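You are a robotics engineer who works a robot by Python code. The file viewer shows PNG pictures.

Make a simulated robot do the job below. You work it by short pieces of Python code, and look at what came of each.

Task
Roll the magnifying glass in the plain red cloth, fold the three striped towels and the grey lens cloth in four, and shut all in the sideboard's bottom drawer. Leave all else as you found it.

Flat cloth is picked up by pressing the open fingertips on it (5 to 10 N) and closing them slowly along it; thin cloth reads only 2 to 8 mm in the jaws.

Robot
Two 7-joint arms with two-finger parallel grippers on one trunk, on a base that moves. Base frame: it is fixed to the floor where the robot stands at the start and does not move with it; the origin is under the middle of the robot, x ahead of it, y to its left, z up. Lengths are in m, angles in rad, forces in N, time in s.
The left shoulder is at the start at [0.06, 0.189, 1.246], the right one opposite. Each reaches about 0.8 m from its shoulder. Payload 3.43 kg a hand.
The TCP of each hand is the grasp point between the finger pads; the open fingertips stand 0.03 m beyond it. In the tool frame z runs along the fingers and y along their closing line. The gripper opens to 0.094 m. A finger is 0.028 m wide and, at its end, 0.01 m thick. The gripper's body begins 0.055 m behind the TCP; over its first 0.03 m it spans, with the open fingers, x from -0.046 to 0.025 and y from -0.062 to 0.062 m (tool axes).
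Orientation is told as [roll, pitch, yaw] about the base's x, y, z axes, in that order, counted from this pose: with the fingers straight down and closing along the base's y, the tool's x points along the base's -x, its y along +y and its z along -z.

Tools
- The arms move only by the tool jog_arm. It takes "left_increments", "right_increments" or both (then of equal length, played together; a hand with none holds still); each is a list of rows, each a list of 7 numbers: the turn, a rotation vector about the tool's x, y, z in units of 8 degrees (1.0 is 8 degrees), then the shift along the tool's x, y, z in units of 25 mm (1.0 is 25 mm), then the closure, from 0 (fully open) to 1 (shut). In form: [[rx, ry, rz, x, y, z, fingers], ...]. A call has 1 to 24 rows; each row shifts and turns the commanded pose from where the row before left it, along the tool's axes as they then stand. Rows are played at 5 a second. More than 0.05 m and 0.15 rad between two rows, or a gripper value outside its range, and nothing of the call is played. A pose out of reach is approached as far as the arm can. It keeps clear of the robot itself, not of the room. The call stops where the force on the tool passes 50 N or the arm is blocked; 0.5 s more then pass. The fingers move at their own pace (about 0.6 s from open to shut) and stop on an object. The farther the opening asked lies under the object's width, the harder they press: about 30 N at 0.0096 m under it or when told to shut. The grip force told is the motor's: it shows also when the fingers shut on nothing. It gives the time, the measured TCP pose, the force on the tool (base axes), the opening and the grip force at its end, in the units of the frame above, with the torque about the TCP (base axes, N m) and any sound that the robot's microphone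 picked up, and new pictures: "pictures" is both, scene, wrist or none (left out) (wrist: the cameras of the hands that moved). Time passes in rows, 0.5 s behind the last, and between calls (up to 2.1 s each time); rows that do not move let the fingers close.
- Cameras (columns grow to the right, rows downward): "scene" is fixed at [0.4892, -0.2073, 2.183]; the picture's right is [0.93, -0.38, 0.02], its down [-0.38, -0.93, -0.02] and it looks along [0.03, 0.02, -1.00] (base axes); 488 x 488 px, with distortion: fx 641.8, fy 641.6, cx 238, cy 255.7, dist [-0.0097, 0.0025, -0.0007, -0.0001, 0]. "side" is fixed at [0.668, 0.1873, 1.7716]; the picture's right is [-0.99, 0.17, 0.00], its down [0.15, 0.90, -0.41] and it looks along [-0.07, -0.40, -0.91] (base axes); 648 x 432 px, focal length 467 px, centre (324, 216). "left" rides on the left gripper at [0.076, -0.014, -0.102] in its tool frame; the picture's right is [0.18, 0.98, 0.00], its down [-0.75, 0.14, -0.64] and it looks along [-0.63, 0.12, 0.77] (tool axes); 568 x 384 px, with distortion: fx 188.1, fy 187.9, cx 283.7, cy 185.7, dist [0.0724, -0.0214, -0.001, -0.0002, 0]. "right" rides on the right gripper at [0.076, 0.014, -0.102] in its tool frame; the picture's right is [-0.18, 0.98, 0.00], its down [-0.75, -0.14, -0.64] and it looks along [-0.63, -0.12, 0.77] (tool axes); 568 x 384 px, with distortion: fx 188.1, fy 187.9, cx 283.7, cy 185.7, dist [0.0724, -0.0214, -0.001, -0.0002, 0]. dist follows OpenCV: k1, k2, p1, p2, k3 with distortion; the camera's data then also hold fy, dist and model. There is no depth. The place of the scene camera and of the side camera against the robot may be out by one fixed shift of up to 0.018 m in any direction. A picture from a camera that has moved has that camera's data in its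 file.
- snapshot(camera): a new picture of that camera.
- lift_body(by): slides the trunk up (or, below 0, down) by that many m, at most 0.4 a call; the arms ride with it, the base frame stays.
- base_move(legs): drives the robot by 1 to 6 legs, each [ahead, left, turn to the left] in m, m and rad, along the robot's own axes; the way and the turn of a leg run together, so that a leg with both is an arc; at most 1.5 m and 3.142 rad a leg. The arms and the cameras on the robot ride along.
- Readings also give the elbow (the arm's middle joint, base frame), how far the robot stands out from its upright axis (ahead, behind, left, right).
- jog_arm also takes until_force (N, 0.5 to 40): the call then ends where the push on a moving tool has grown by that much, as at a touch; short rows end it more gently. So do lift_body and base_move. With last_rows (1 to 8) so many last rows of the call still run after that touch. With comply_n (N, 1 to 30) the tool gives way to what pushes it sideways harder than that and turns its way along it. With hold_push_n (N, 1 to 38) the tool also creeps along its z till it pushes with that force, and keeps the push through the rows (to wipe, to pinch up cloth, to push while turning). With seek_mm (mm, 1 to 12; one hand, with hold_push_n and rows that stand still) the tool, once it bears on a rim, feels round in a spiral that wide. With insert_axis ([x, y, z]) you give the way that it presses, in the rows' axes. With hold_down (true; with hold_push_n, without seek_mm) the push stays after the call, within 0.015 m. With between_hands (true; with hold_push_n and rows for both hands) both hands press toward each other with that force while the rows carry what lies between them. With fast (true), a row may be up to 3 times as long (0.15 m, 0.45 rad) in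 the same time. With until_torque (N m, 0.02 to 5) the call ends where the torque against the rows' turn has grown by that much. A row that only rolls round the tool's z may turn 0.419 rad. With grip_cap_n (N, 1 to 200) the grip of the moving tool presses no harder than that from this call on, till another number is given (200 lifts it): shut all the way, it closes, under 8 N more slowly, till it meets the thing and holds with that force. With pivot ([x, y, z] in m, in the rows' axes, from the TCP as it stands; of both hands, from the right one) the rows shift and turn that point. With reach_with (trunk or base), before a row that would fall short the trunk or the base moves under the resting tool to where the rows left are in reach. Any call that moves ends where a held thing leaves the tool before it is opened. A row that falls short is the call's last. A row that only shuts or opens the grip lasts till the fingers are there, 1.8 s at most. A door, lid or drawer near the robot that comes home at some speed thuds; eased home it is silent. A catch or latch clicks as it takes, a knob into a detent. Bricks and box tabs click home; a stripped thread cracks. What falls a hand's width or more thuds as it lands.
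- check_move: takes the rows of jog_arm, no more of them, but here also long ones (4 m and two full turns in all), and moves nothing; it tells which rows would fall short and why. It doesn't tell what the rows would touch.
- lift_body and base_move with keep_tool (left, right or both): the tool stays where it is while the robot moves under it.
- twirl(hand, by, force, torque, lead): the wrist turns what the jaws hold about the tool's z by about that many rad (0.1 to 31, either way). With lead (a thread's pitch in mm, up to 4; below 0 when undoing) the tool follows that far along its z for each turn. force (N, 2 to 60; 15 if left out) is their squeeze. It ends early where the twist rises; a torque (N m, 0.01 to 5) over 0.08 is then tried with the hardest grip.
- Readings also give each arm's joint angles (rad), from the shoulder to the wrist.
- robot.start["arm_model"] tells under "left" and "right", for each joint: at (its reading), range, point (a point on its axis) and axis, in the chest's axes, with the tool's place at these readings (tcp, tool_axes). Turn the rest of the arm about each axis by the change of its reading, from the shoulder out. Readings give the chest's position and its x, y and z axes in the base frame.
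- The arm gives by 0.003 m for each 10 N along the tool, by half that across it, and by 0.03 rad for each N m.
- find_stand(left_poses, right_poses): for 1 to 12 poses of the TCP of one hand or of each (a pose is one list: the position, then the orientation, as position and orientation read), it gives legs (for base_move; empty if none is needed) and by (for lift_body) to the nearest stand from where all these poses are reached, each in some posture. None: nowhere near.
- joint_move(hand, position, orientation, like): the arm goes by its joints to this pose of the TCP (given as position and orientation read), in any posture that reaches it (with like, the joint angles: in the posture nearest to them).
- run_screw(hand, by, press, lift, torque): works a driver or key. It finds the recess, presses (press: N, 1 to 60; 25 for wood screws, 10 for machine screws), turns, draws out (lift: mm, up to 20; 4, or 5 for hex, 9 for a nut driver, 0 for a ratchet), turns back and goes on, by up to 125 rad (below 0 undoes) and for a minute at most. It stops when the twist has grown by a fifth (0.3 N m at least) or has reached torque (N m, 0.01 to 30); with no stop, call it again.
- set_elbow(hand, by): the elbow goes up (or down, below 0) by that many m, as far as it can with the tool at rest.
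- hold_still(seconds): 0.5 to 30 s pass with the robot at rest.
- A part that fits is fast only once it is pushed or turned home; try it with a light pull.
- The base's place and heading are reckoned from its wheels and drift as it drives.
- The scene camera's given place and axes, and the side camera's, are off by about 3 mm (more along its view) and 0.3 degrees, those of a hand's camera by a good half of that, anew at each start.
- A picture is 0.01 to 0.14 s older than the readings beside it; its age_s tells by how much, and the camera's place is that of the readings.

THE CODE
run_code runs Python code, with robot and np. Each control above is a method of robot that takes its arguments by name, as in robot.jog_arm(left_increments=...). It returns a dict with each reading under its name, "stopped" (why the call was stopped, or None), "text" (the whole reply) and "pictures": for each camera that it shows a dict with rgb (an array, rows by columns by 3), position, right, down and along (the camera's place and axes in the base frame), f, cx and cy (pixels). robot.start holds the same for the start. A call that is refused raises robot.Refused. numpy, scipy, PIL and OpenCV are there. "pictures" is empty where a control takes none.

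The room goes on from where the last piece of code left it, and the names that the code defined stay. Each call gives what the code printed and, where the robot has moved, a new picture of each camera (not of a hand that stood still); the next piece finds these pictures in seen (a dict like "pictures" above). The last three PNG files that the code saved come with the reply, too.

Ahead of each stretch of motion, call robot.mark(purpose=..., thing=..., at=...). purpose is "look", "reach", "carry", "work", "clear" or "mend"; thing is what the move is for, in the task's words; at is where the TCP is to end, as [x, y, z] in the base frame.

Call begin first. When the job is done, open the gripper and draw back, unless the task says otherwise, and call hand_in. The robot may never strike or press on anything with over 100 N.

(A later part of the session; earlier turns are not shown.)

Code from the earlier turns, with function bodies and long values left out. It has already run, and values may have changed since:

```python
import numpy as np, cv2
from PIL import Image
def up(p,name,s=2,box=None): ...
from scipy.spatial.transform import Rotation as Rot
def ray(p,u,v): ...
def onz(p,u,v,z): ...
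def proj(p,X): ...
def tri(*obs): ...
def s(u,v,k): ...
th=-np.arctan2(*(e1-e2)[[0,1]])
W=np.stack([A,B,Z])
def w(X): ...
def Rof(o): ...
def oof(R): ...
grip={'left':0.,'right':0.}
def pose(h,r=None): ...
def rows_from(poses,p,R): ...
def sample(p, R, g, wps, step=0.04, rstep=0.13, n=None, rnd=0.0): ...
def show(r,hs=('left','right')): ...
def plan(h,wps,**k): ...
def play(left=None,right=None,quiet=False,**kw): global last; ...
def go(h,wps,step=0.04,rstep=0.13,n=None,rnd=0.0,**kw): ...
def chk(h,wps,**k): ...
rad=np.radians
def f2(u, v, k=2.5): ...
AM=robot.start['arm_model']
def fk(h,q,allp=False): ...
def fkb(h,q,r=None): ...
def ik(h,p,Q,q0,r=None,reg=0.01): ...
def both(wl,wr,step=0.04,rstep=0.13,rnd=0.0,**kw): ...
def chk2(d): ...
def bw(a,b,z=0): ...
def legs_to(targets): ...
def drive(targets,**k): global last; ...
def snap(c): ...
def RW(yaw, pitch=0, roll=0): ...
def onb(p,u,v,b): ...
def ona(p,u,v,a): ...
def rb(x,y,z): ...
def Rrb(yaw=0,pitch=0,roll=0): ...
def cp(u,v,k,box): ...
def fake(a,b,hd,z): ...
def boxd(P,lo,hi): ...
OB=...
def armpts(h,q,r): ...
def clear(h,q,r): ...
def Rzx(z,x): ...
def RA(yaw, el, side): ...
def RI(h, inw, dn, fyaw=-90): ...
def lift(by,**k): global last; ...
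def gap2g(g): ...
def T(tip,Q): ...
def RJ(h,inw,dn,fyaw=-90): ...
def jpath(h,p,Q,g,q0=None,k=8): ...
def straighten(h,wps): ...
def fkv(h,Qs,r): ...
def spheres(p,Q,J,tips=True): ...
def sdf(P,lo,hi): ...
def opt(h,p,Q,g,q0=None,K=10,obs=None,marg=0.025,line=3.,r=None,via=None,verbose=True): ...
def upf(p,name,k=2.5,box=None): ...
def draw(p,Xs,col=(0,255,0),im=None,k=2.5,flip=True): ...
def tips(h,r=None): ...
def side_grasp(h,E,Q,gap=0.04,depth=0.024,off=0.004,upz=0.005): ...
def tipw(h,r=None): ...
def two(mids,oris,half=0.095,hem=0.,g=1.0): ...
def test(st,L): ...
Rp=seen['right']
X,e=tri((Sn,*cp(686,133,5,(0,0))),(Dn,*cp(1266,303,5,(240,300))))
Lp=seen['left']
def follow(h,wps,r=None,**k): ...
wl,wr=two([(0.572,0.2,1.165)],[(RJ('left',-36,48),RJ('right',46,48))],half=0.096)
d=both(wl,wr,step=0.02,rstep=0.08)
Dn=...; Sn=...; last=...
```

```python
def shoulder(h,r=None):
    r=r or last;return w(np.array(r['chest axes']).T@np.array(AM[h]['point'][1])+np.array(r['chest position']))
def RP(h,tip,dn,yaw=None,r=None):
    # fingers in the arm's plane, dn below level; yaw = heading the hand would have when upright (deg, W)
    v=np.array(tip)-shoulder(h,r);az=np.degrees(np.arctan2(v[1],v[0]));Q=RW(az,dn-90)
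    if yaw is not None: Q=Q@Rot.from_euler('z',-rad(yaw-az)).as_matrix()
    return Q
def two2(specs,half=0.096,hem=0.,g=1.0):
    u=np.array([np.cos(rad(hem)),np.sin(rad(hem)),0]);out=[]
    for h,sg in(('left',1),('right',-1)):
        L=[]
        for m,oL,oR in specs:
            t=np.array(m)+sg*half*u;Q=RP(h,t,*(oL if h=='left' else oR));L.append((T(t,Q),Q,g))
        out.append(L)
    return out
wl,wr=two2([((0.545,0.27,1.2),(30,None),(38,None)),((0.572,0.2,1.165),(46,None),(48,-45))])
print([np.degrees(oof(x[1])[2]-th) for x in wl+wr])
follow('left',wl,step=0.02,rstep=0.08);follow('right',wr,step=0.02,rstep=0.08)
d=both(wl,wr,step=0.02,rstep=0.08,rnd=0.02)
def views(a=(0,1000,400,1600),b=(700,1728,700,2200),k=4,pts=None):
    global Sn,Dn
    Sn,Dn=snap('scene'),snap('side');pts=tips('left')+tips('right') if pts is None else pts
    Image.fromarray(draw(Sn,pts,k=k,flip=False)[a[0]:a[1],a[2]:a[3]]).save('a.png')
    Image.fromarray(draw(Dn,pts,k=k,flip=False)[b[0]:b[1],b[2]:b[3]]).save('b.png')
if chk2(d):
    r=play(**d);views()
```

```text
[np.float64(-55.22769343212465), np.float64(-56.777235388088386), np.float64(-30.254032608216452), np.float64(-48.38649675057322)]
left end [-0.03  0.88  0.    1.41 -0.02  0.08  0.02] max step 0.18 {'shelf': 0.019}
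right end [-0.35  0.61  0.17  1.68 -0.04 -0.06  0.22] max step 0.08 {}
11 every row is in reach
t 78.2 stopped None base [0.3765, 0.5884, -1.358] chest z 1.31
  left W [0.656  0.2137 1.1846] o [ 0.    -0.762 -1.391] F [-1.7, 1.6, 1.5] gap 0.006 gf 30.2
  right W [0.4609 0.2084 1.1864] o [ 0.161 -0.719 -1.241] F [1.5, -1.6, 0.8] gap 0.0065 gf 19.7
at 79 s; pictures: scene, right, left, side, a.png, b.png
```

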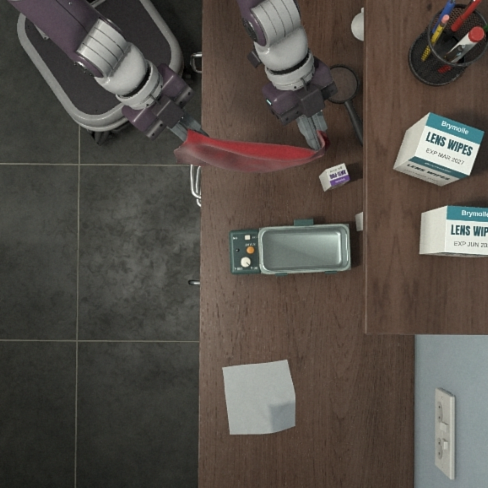

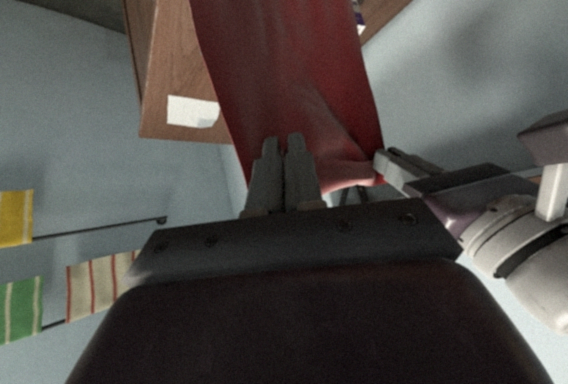

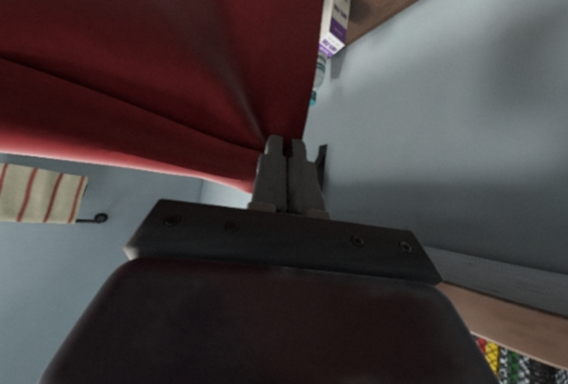

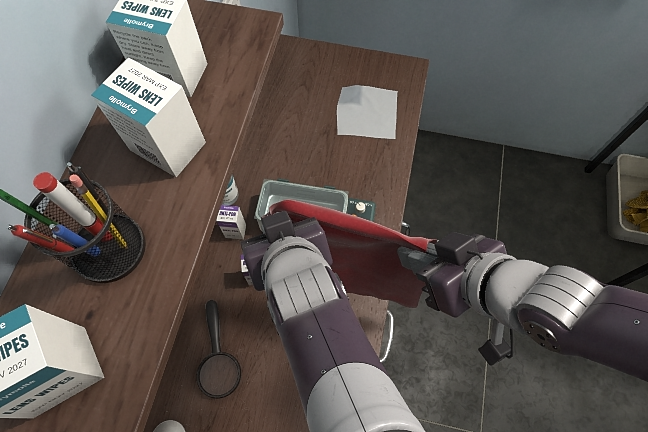

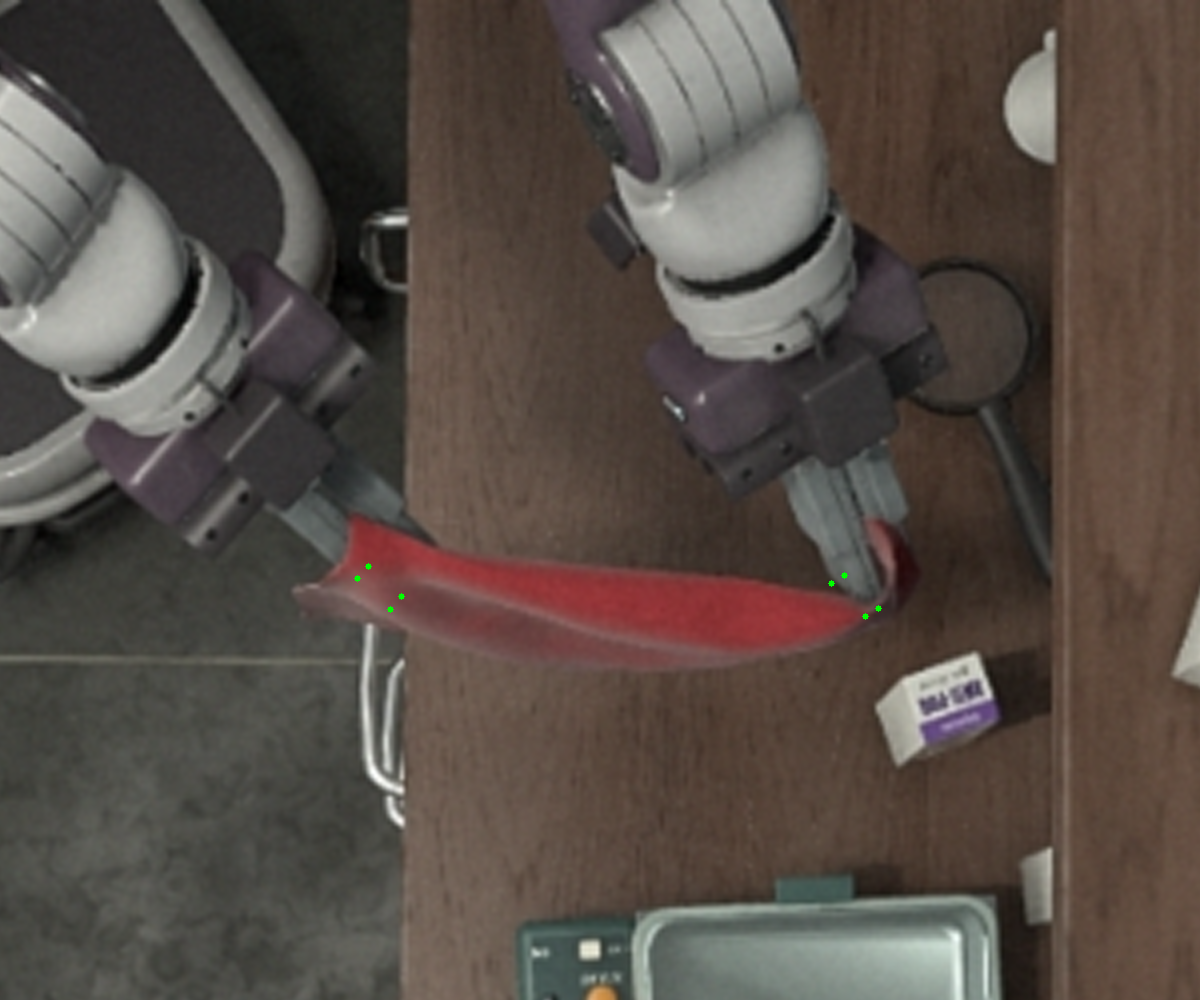

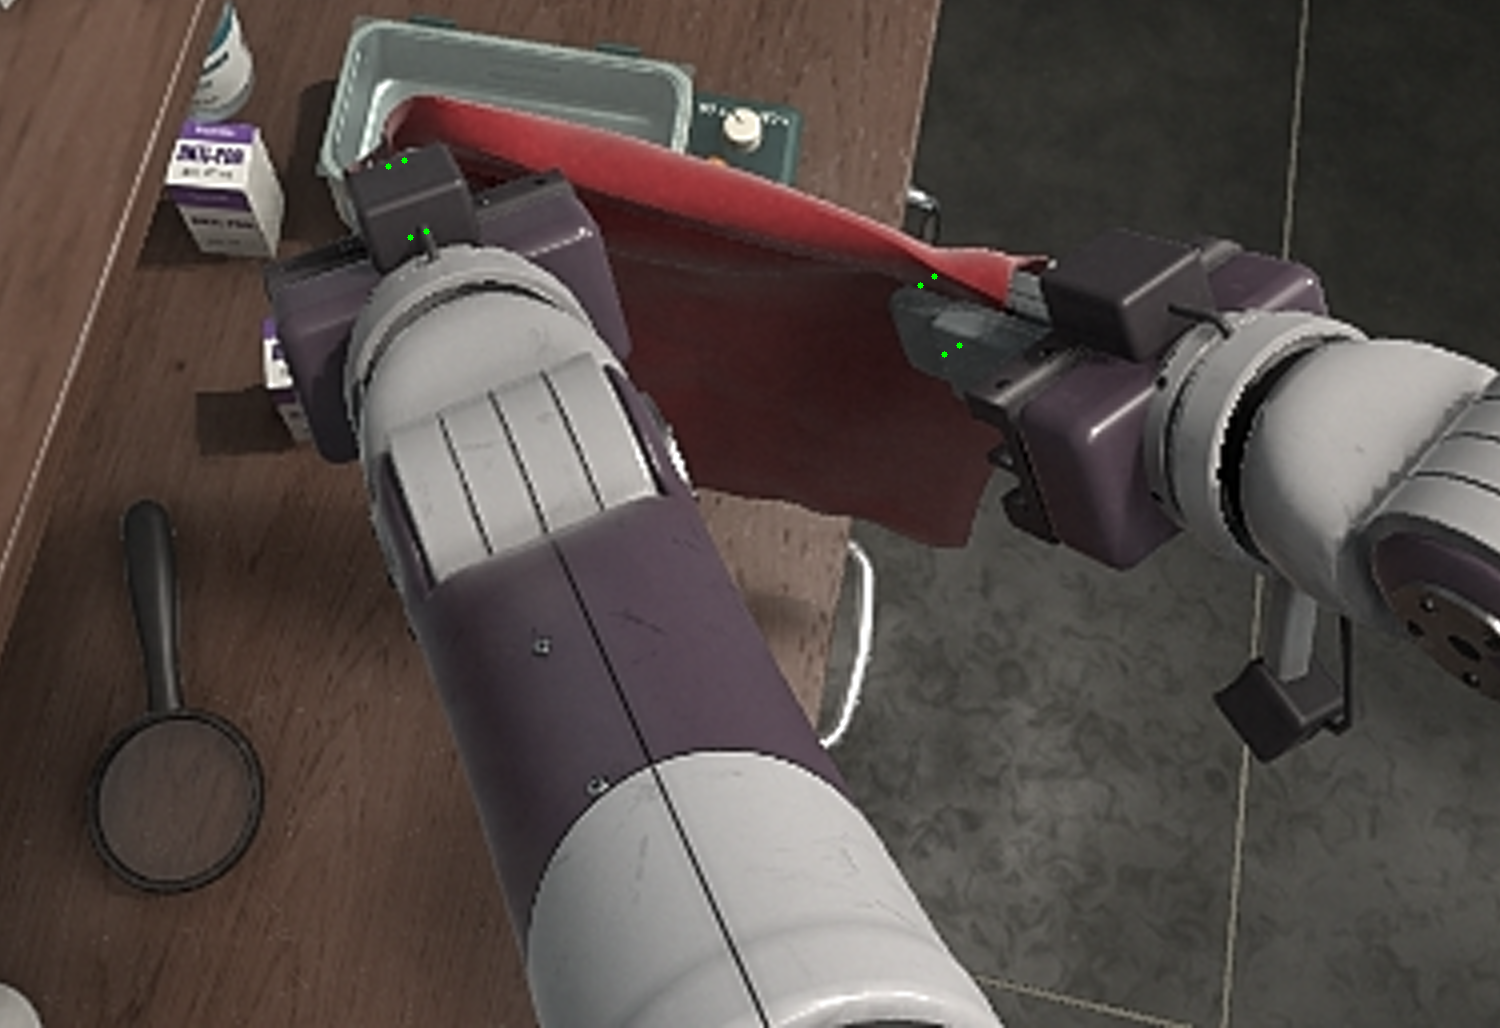

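```python
for z in(0.85,0.87,0.89):
    print(z,w(onz(Dn,*cp(965,546,4,(175,175)),z)),w(onz(Dn,*cp(695,490,4,(175,175)),z)),w(onz(Sn,*cp(294,592,4,(100,0)),z)),w(onz(Sn,*cp(305,612,4,(100,0)),z)))
X,e=tri((Sn,*cp(294,592,4,(100,0))),(Dn,*cp(1052,258,4,(175,175))));print(w(X),e)
up(Dn,'a.png',8,(330,240,450,330))
```

```text
0.85 [0.4123 0.1924 0.85  ] [0.5483 0.1953 0.85  ] [0.4167 0.2551 0.85  ] [0.4226 0.2447 0.85  ]
0.87 [0.4152 0.1976 0.87  ] [0.5482 0.2005 0.87  ] [0.4185 0.2512 0.87  ] [0.4242 0.241  0.87  ]
0.89 [0.418  0.2028 0.89  ] [0.5481 0.2056 0.89  ] [0.4202 0.2474 0.89  ] [0.4258 0.2373 0.89  ]
[0.4486 0.1861 1.2073] [0.0011, 0.0011]
at 79 s; pictures: a.png
```

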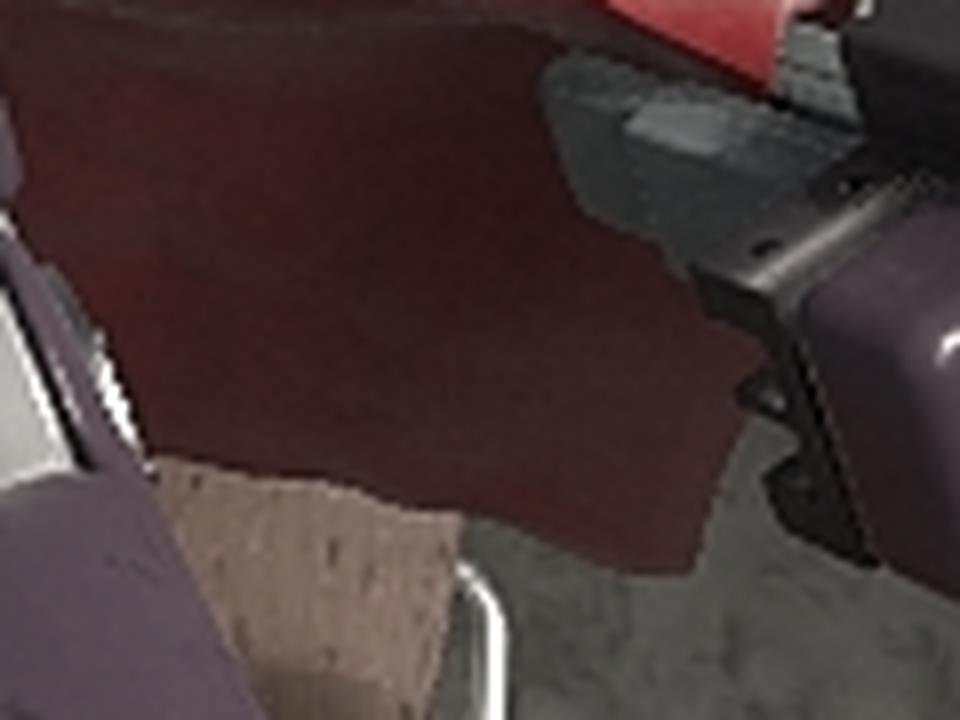

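```python
def lr(Ls,Rs,g=1.0):
    out=[]
    for h,S_ in(('left',Ls),('right',Rs)):
        L=[]
        for t,o in S_:
            Q=RP(h,t,*o);L.append((T(np.array(t),Q),Q,g))
        out.append(L)
    return out
wl,wr=lr([((0.683,0.21,1.148),(46,None))],[((0.492,0.21,1.122),(52,-48))])
follow('left',wl,step=0.02,rstep=0.08)
d=both(wl,wr,step=0.012,rstep=0.08)
if chk2(d):
    r=play(**d);views()
    for z in(0.85,):print(w(onz(Dn,390,300,z)))
```

```text
left end [-0.    0.87  0.06  1.41 -0.03  0.04  0.03] max step 0.04 {'shelf': 0.006}
4 every row is in reach
t 84.1 stopped None base [0.3765, 0.5884, -1.358] chest z 1.3098
  left W [0.6709 0.2285 1.1699] o [ 0.004 -0.773 -1.363] F [-1.7, 1.9, 1.1] gap 0.006 gf 29.7
  right W [0.4765 0.2205 1.1455] o [ 0.199 -0.642 -1.3  ] F [1.4, -1.3, 0.8] gap 0.0065 gf 19.3
[0.4661 0.1821 0.85  ]
at 85 s; pictures: scene, right, left, side, a.png, b.png
```

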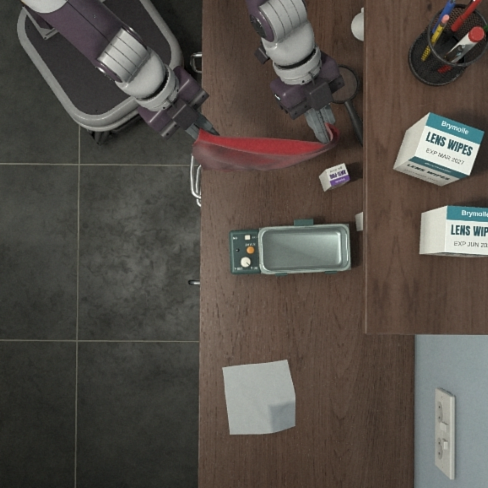

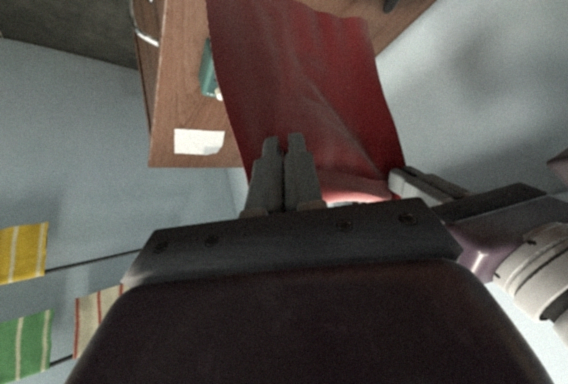

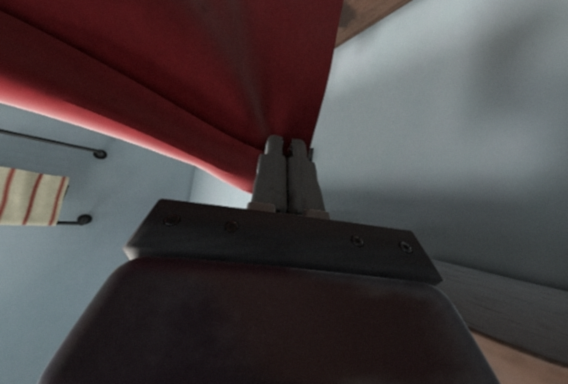

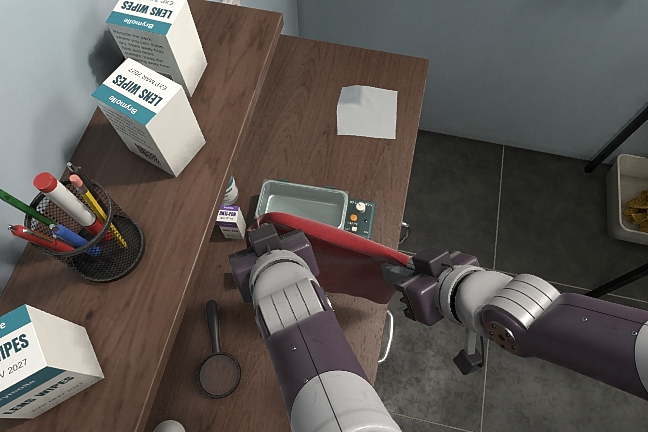

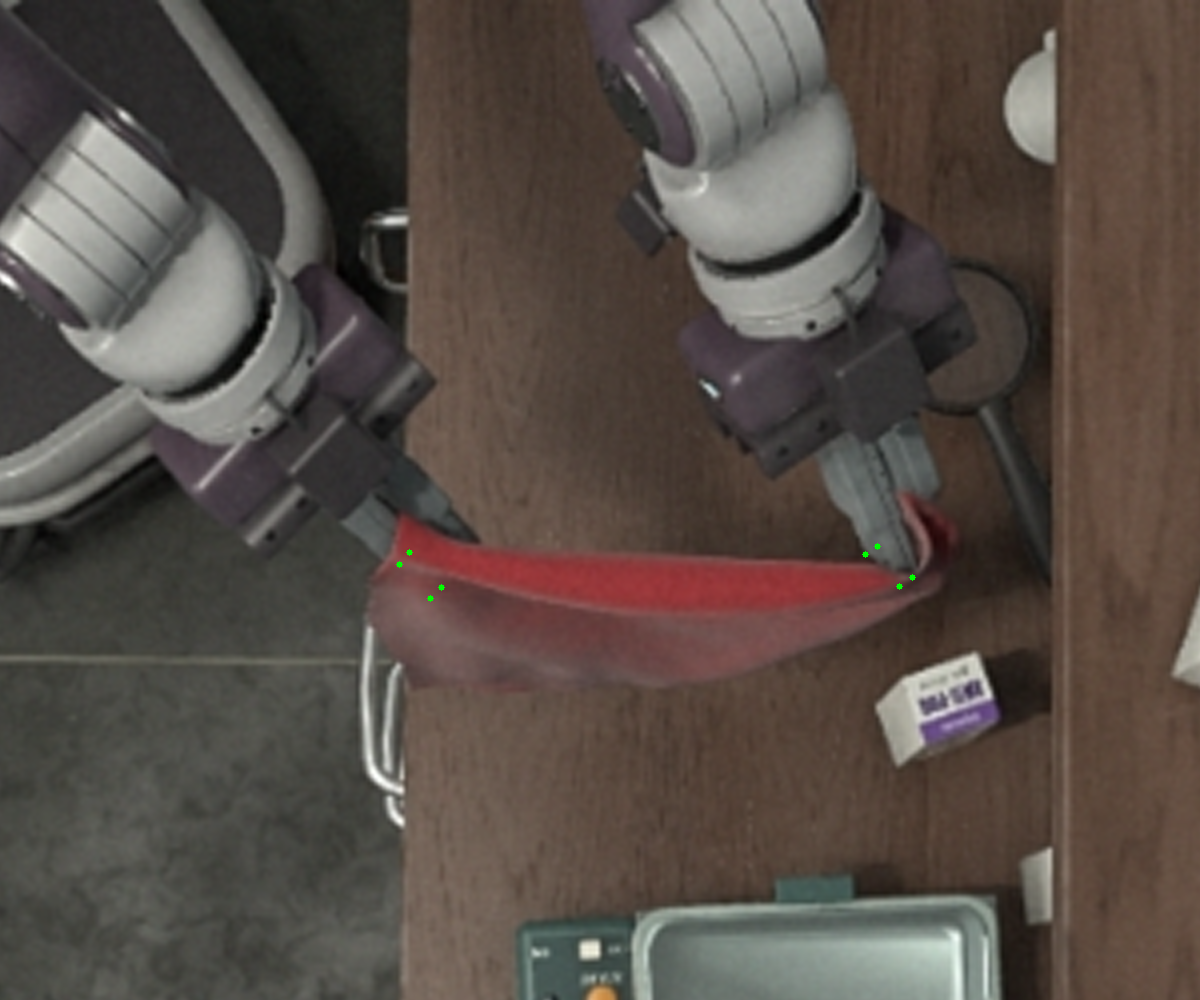

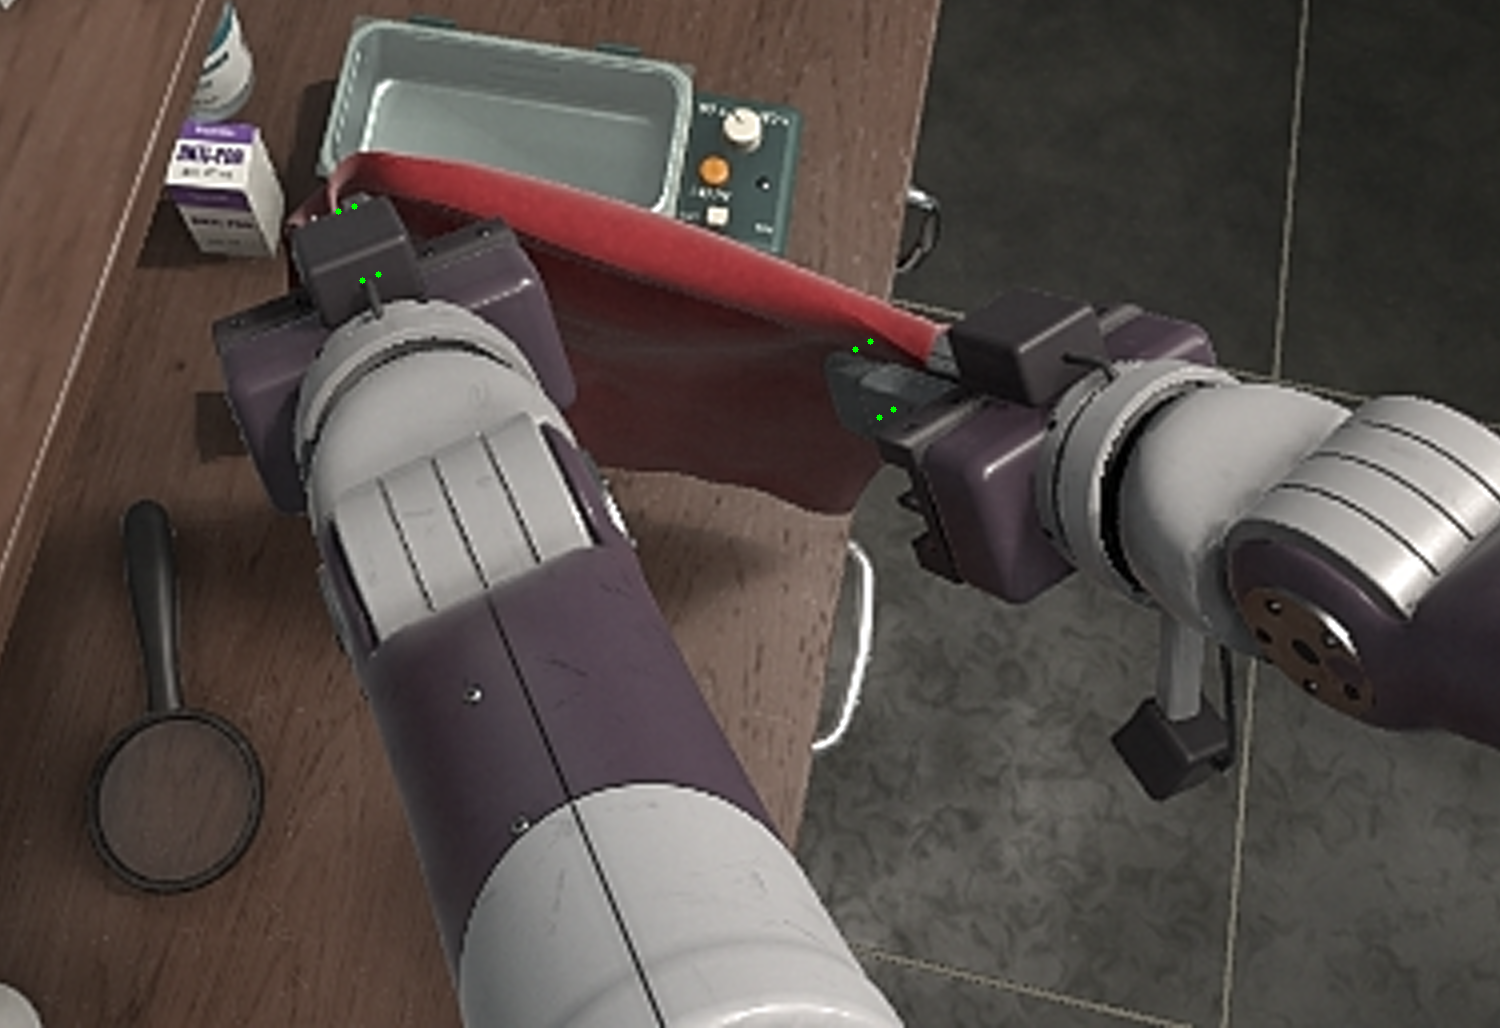

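```python
wl,wr=lr([((0.680,0.265,1.122),(47,-55)),((0.677,0.36,1.025),(56,-60)),((0.675,0.45,0.93),(68,-70)),((0.675,0.52,0.858),(78,-80))],
         [((0.489,0.262,1.10),(54,-50)),((0.486,0.355,1.01),(62,-56)),((0.484,0.445,0.925),(72,-64)),((0.484,0.515,0.858),(80,-72))])
follow('left',wl,step=0.02,rstep=0.08);follow('right',wr,step=0.02,rstep=0.08)
d=both(wl,wr,step=0.02,rstep=0.08,rnd=0.02)
if chk2(d):
    r=play(**d);views()
```

```text
left end [ 0.41  1.19  0.27  1.55  0.01 -0.08 -0.85] max step 0.12 {'shelf': 0.008}
right end [-0.93  1.25  0.31  1.2   0.    0.21  1.23] max step 0.39 {}
21 every row is in reach
t 93.4 stopped None base [0.3765, 0.5884, -1.358] chest z 1.31
  left W [0.6695 0.5239 0.8879] o [ 0.159 -0.138 -1.803] F [0.7, 0.6, 0.7] gap 0.006 gf 30.0
  right W [0.4787 0.5174 0.8882] o [ 0.159 -0.054 -1.659] F [-0.4, 0.3, 0.2] gap 0.0065 gf 19.6
at 95 s; pictures: scene, right, left, side, a.png, b.png
```

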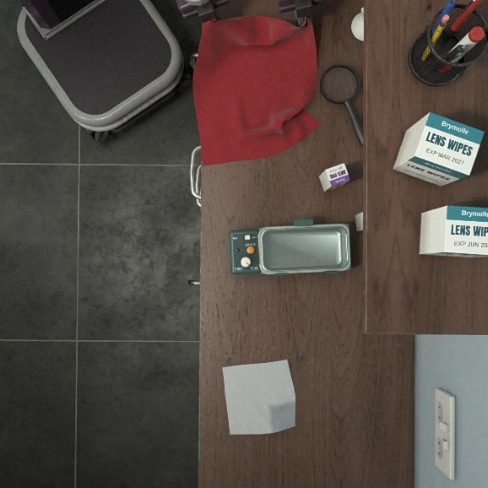

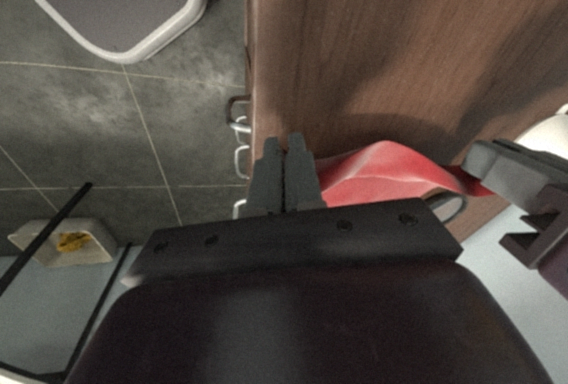

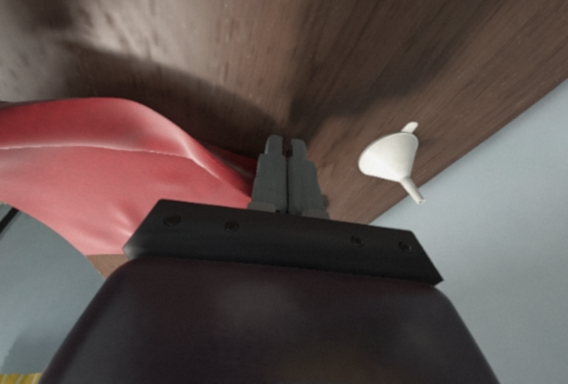

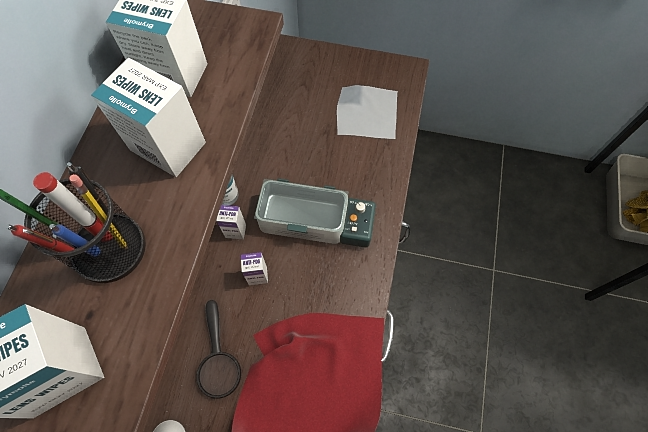

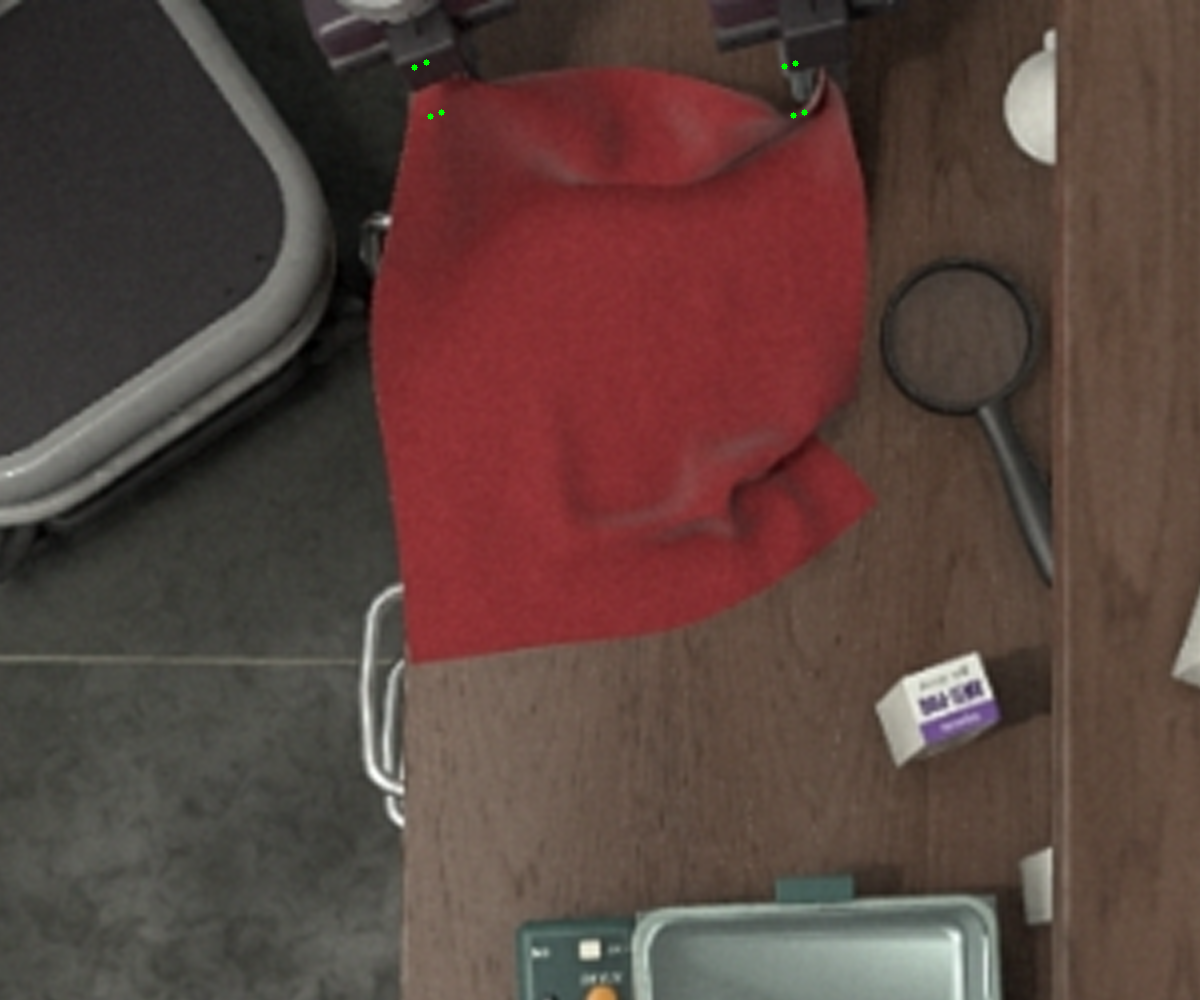

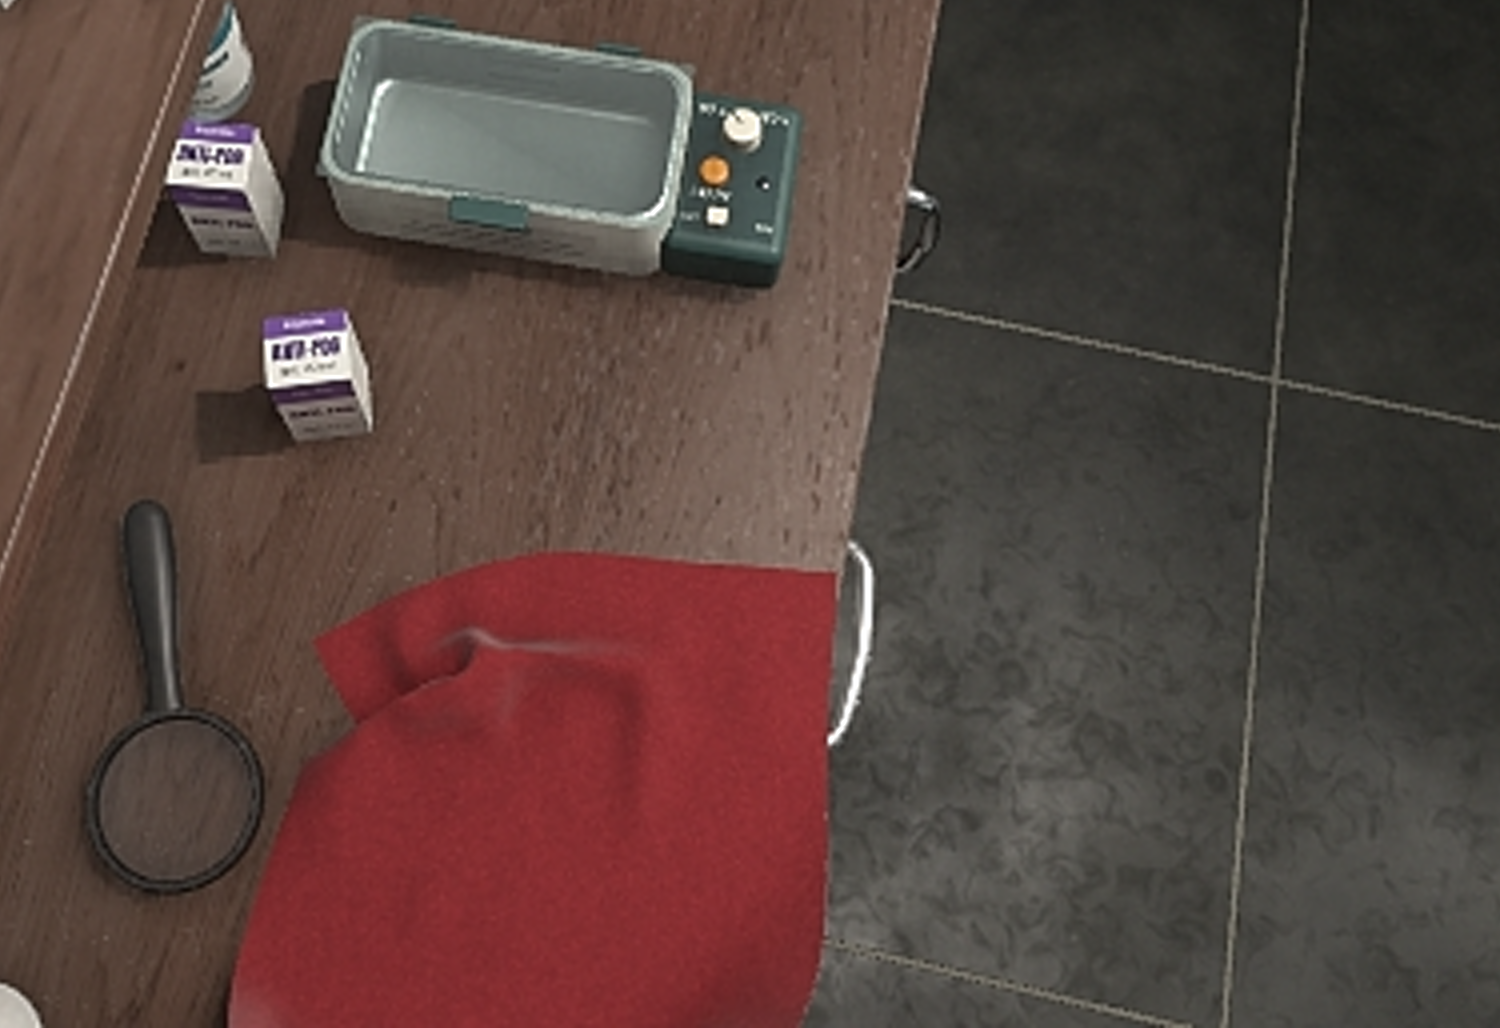

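```python
tl,tr=tipw('left'),tipw('right');Ql,Qr=pose('left')[1],pose('right')[1]
tl2=tl+[0.006,0.014,-0.012];tr2=tr+[-0.002,0.008,-0.012]
r=play(**both([(T(tl2,Ql),Ql,1)],[(T(tr2,Qr),Qr,1)],step=0.008),quiet=True);show(r)
g=gap2g(0.03)
wl=[(T(tl2+[0.006,0,0],Ql),Ql,g),(T(tl2+[0.006,0.035,0.02],Ql),Ql,g),(T(tl2+[-0.02,0.05,0.09],Ql),Ql,g)]
wr=[(T(tr2+[-0.006,0,0],Qr),Qr,g),(T(tr2+[-0.006,0.035,0.02],Qr),Qr,g),(T(tr2+[-0.03,0.02,0.09],Qr),Qr,g)]
d=dict(left=plan('left',wl,n=8,step=0.02),right=plan('right',wr,n=8,step=0.02))
for h in d: d[h]=[[0,0,0,0,0,0,g]]+[x[:6]+[g] for x in d[h]]
if chk2(d):
    robot.mark(purpose='clear',thing='red cloth',at=wl[-1][0].tolist())
    r=play(**d);views()
```

```text
t 99.0 stopped None base [0.3765, 0.5884, -1.358] chest z 1.31
  left W [0.6754 0.538  0.8756] o [ 0.159 -0.138 -1.803] F [0.5, 0.3, 1.0] gap 0.006 gf 30.0
  right W [0.4766 0.525  0.8774] o [ 0.162 -0.054 -1.658] F [-0.3, 0.0, 0.1] gap 0.0065 gf 19.1
9 every row is in reach
t 102.2 stopped None base [0.3765, 0.5884, -1.358] chest z 1.3099
  left W [0.6559 0.5874 0.9665] o [ 0.159 -0.138 -1.803] F [0.5, 0.5, 0.3] gap 0.03 gf 0.1
  right W [0.4468 0.5454 0.9661] o [ 0.162 -0.054 -1.658] F [-0.3, 0.4, 0.0] gap 0.0295 gf 0.1
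at 102 s; pictures: scene, right, left, side, a.png, b.png
```

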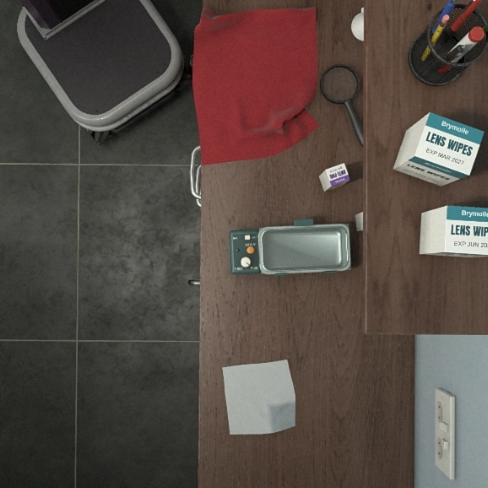

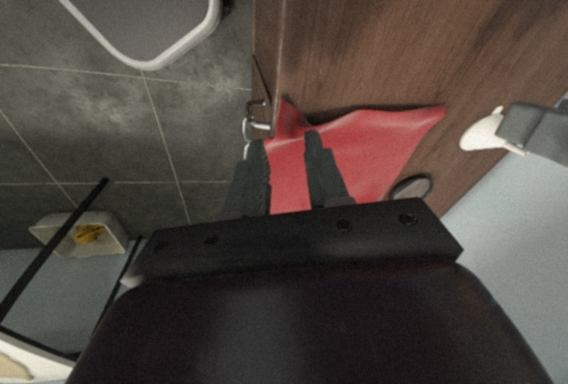

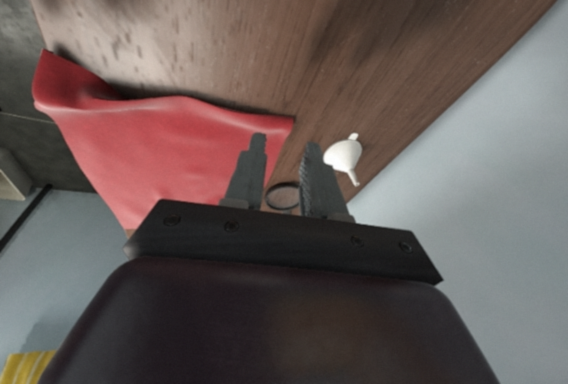

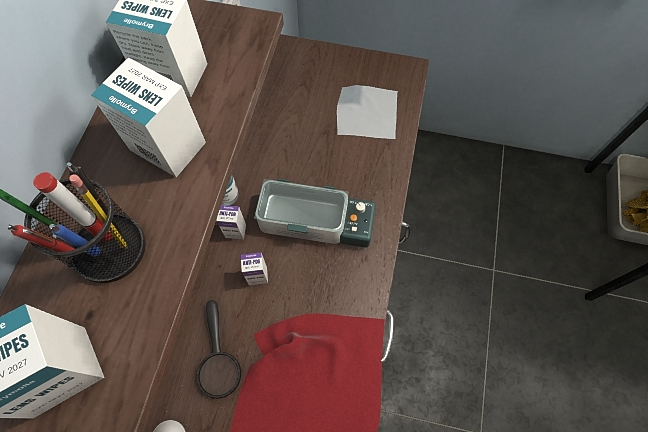

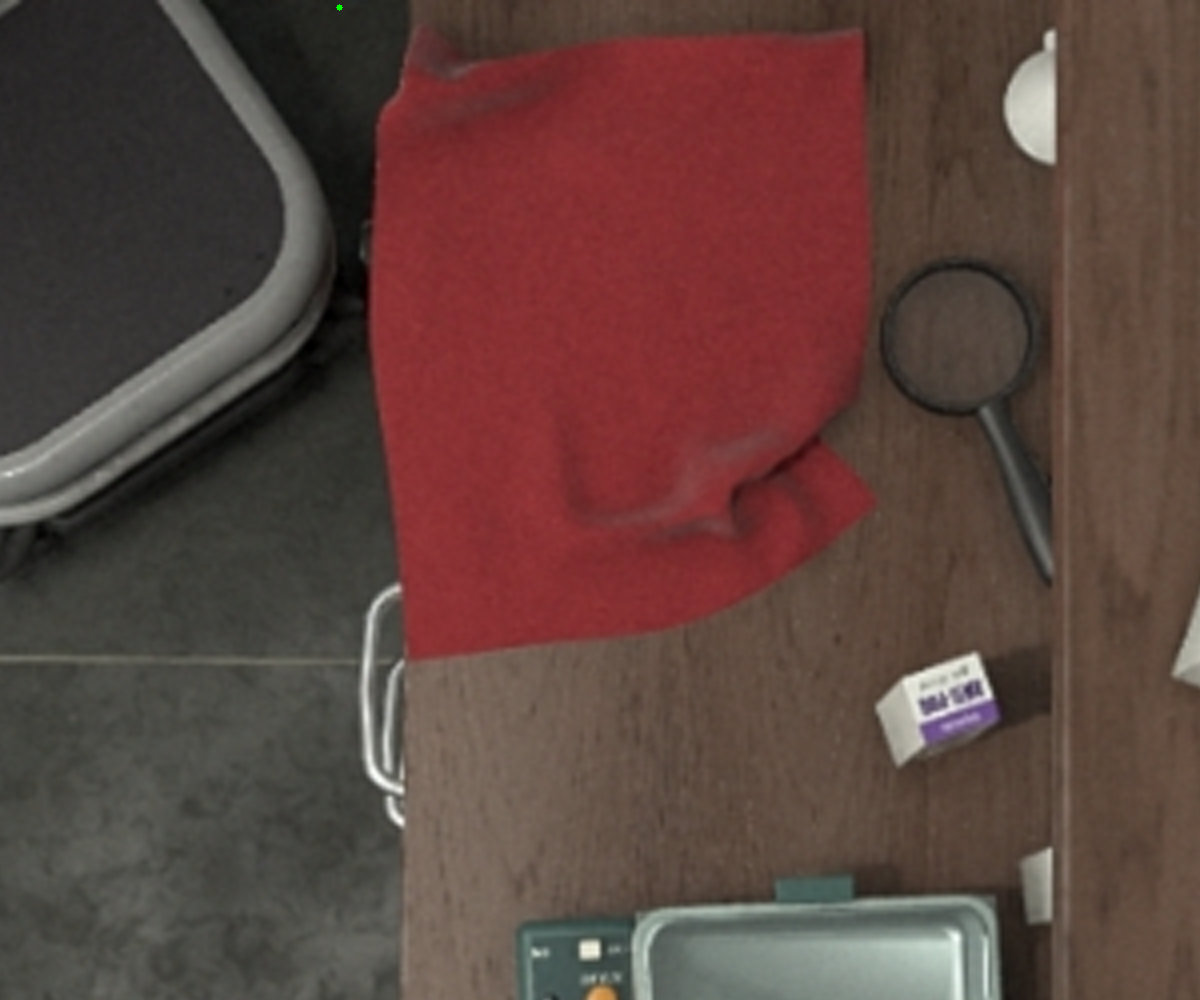

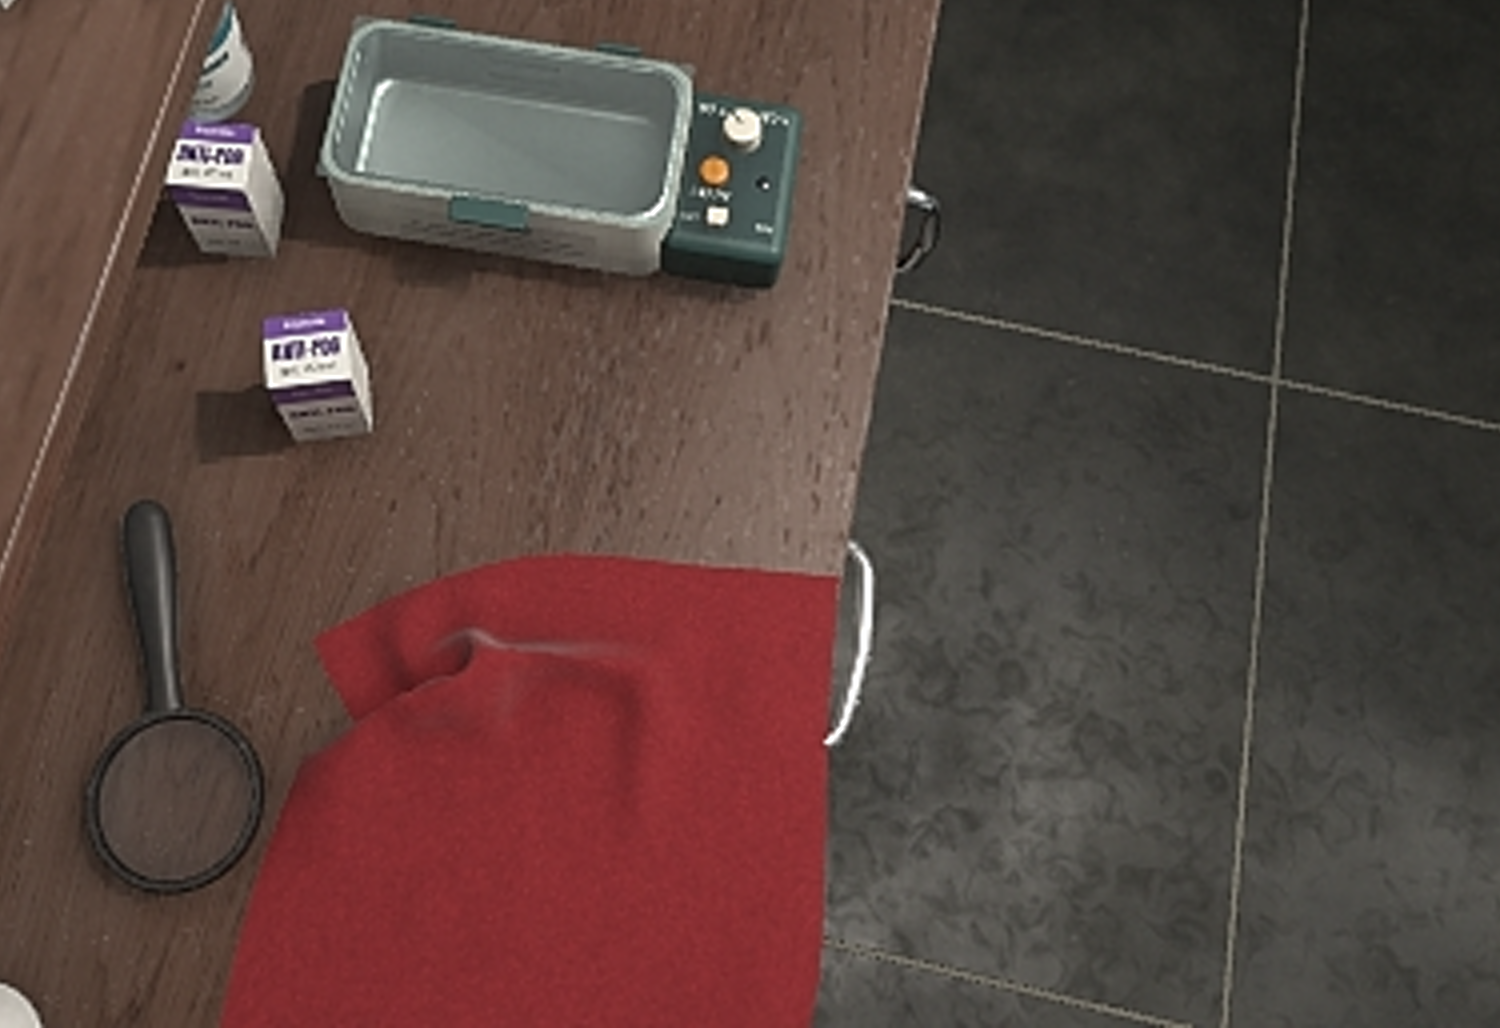

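```python
Lp,Rp=seen['left'],seen['right']
X,e=tri((Lp,295.3,116.5),(Rp,444,106));print('hand cams',w(X),e)
print('scene',w(onz(Sn,*cp(864,30,4,(100,0)),0.842)))
X,e=tri((Lp,45,48.5),(Rp,281,95));print('hand cams',w(X),e)
print('scene',w(onz(Sn,*cp(420,22,4,(100,0)),0.842)))
X,e=tri((Lp,356.5,185),(Rp,524,155));print('funnel tip',w(X),e)
def ortho(p,a0,a1,b0,b1,z,res=0.0005,grid=0.05,pts=()):
    aa=np.arange(a0,a1,res);bb=np.arange(b1,b0,-res);Aa,Bb=np.meshgrid(aa,bb)
    X=np.stack([Aa,Bb,np.full_like(Aa,z)],-1).reshape(-1,3)@W-p['position']
    c=np.stack([X@p['right'],X@p['down'],X@p['along']],1);x=c[:,0]/c[:,2];y=c[:,1]/c[:,2];k1,k2,p1,p2,k3=p.get('dist',np.zeros(5));r2=x*x+y*y
    f=1+k1*r2+k2*r2*r2;u=(x*f+2*p1*x*y+p2*(r2+2*x*x))*p['f']+p['cx'];v=(y*f+p1*(r2+2*y*y)+2*p2*x*y)*p.get('fy',p['f'])+p['cy']
    bad=(c[:,2]<=0)|(r2>4.5);u[bad]=-9
    im=cv2.remap(p['rgb'],u.reshape(Aa.shape).astype(np.float32),v.reshape(Aa.shape).astype(np.float32),cv2.INTER_CUBIC)
    ov=im.copy()
    for a in np.arange(np.ceil(a0/grid),a1/grid)*grid:
        x=int(round((a-a0)/res));cv2.line(ov,(x,0),(x,im.shape[0]),(0,255,255),1);cv2.putText(im,'%.2f'%a,(x+2,12),0,0.45,(255,255,0),1)
    for b in np.arange(np.ceil(b0/grid),b1/grid)*grid:
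        y=int(round((b1-b)/res));cv2.line(ov,(0,y),(im.shape[1],y),(0,255,255),1);cv2.putText(im,'%.2f'%b,(2,y-2),0,0.45,(255,255,0),1)
    im=cv2.addWeighted(im,0.75,ov,0.25,0)
    for q in pts: cv2.circle(im,(int(round((q[0]-a0)/res)),int(round((b1-q[1])/res))),3,(0,255,0),-1)
    return im
Image.fromarray(np.hstack([ortho(Sn,0.42,0.86,0.13,0.6,0.842),ortho(Dn,0.42,0.86,0.13,0.6,0.842)])).save('a.png')
```

```text
hand cams [0.7031 0.5599 0.8208] [0.0013, 0.0013]
scene [0.7136 0.5593 0.842 ]
hand cams [0.4653 0.5579 0.8293] [0.0023, 0.0023]
scene [0.4788 0.5597 0.842 ]
funnel tip [0.8093 0.5189 0.8864] [0.0005, 0.0005]
at 102 s; pictures: a.png
```

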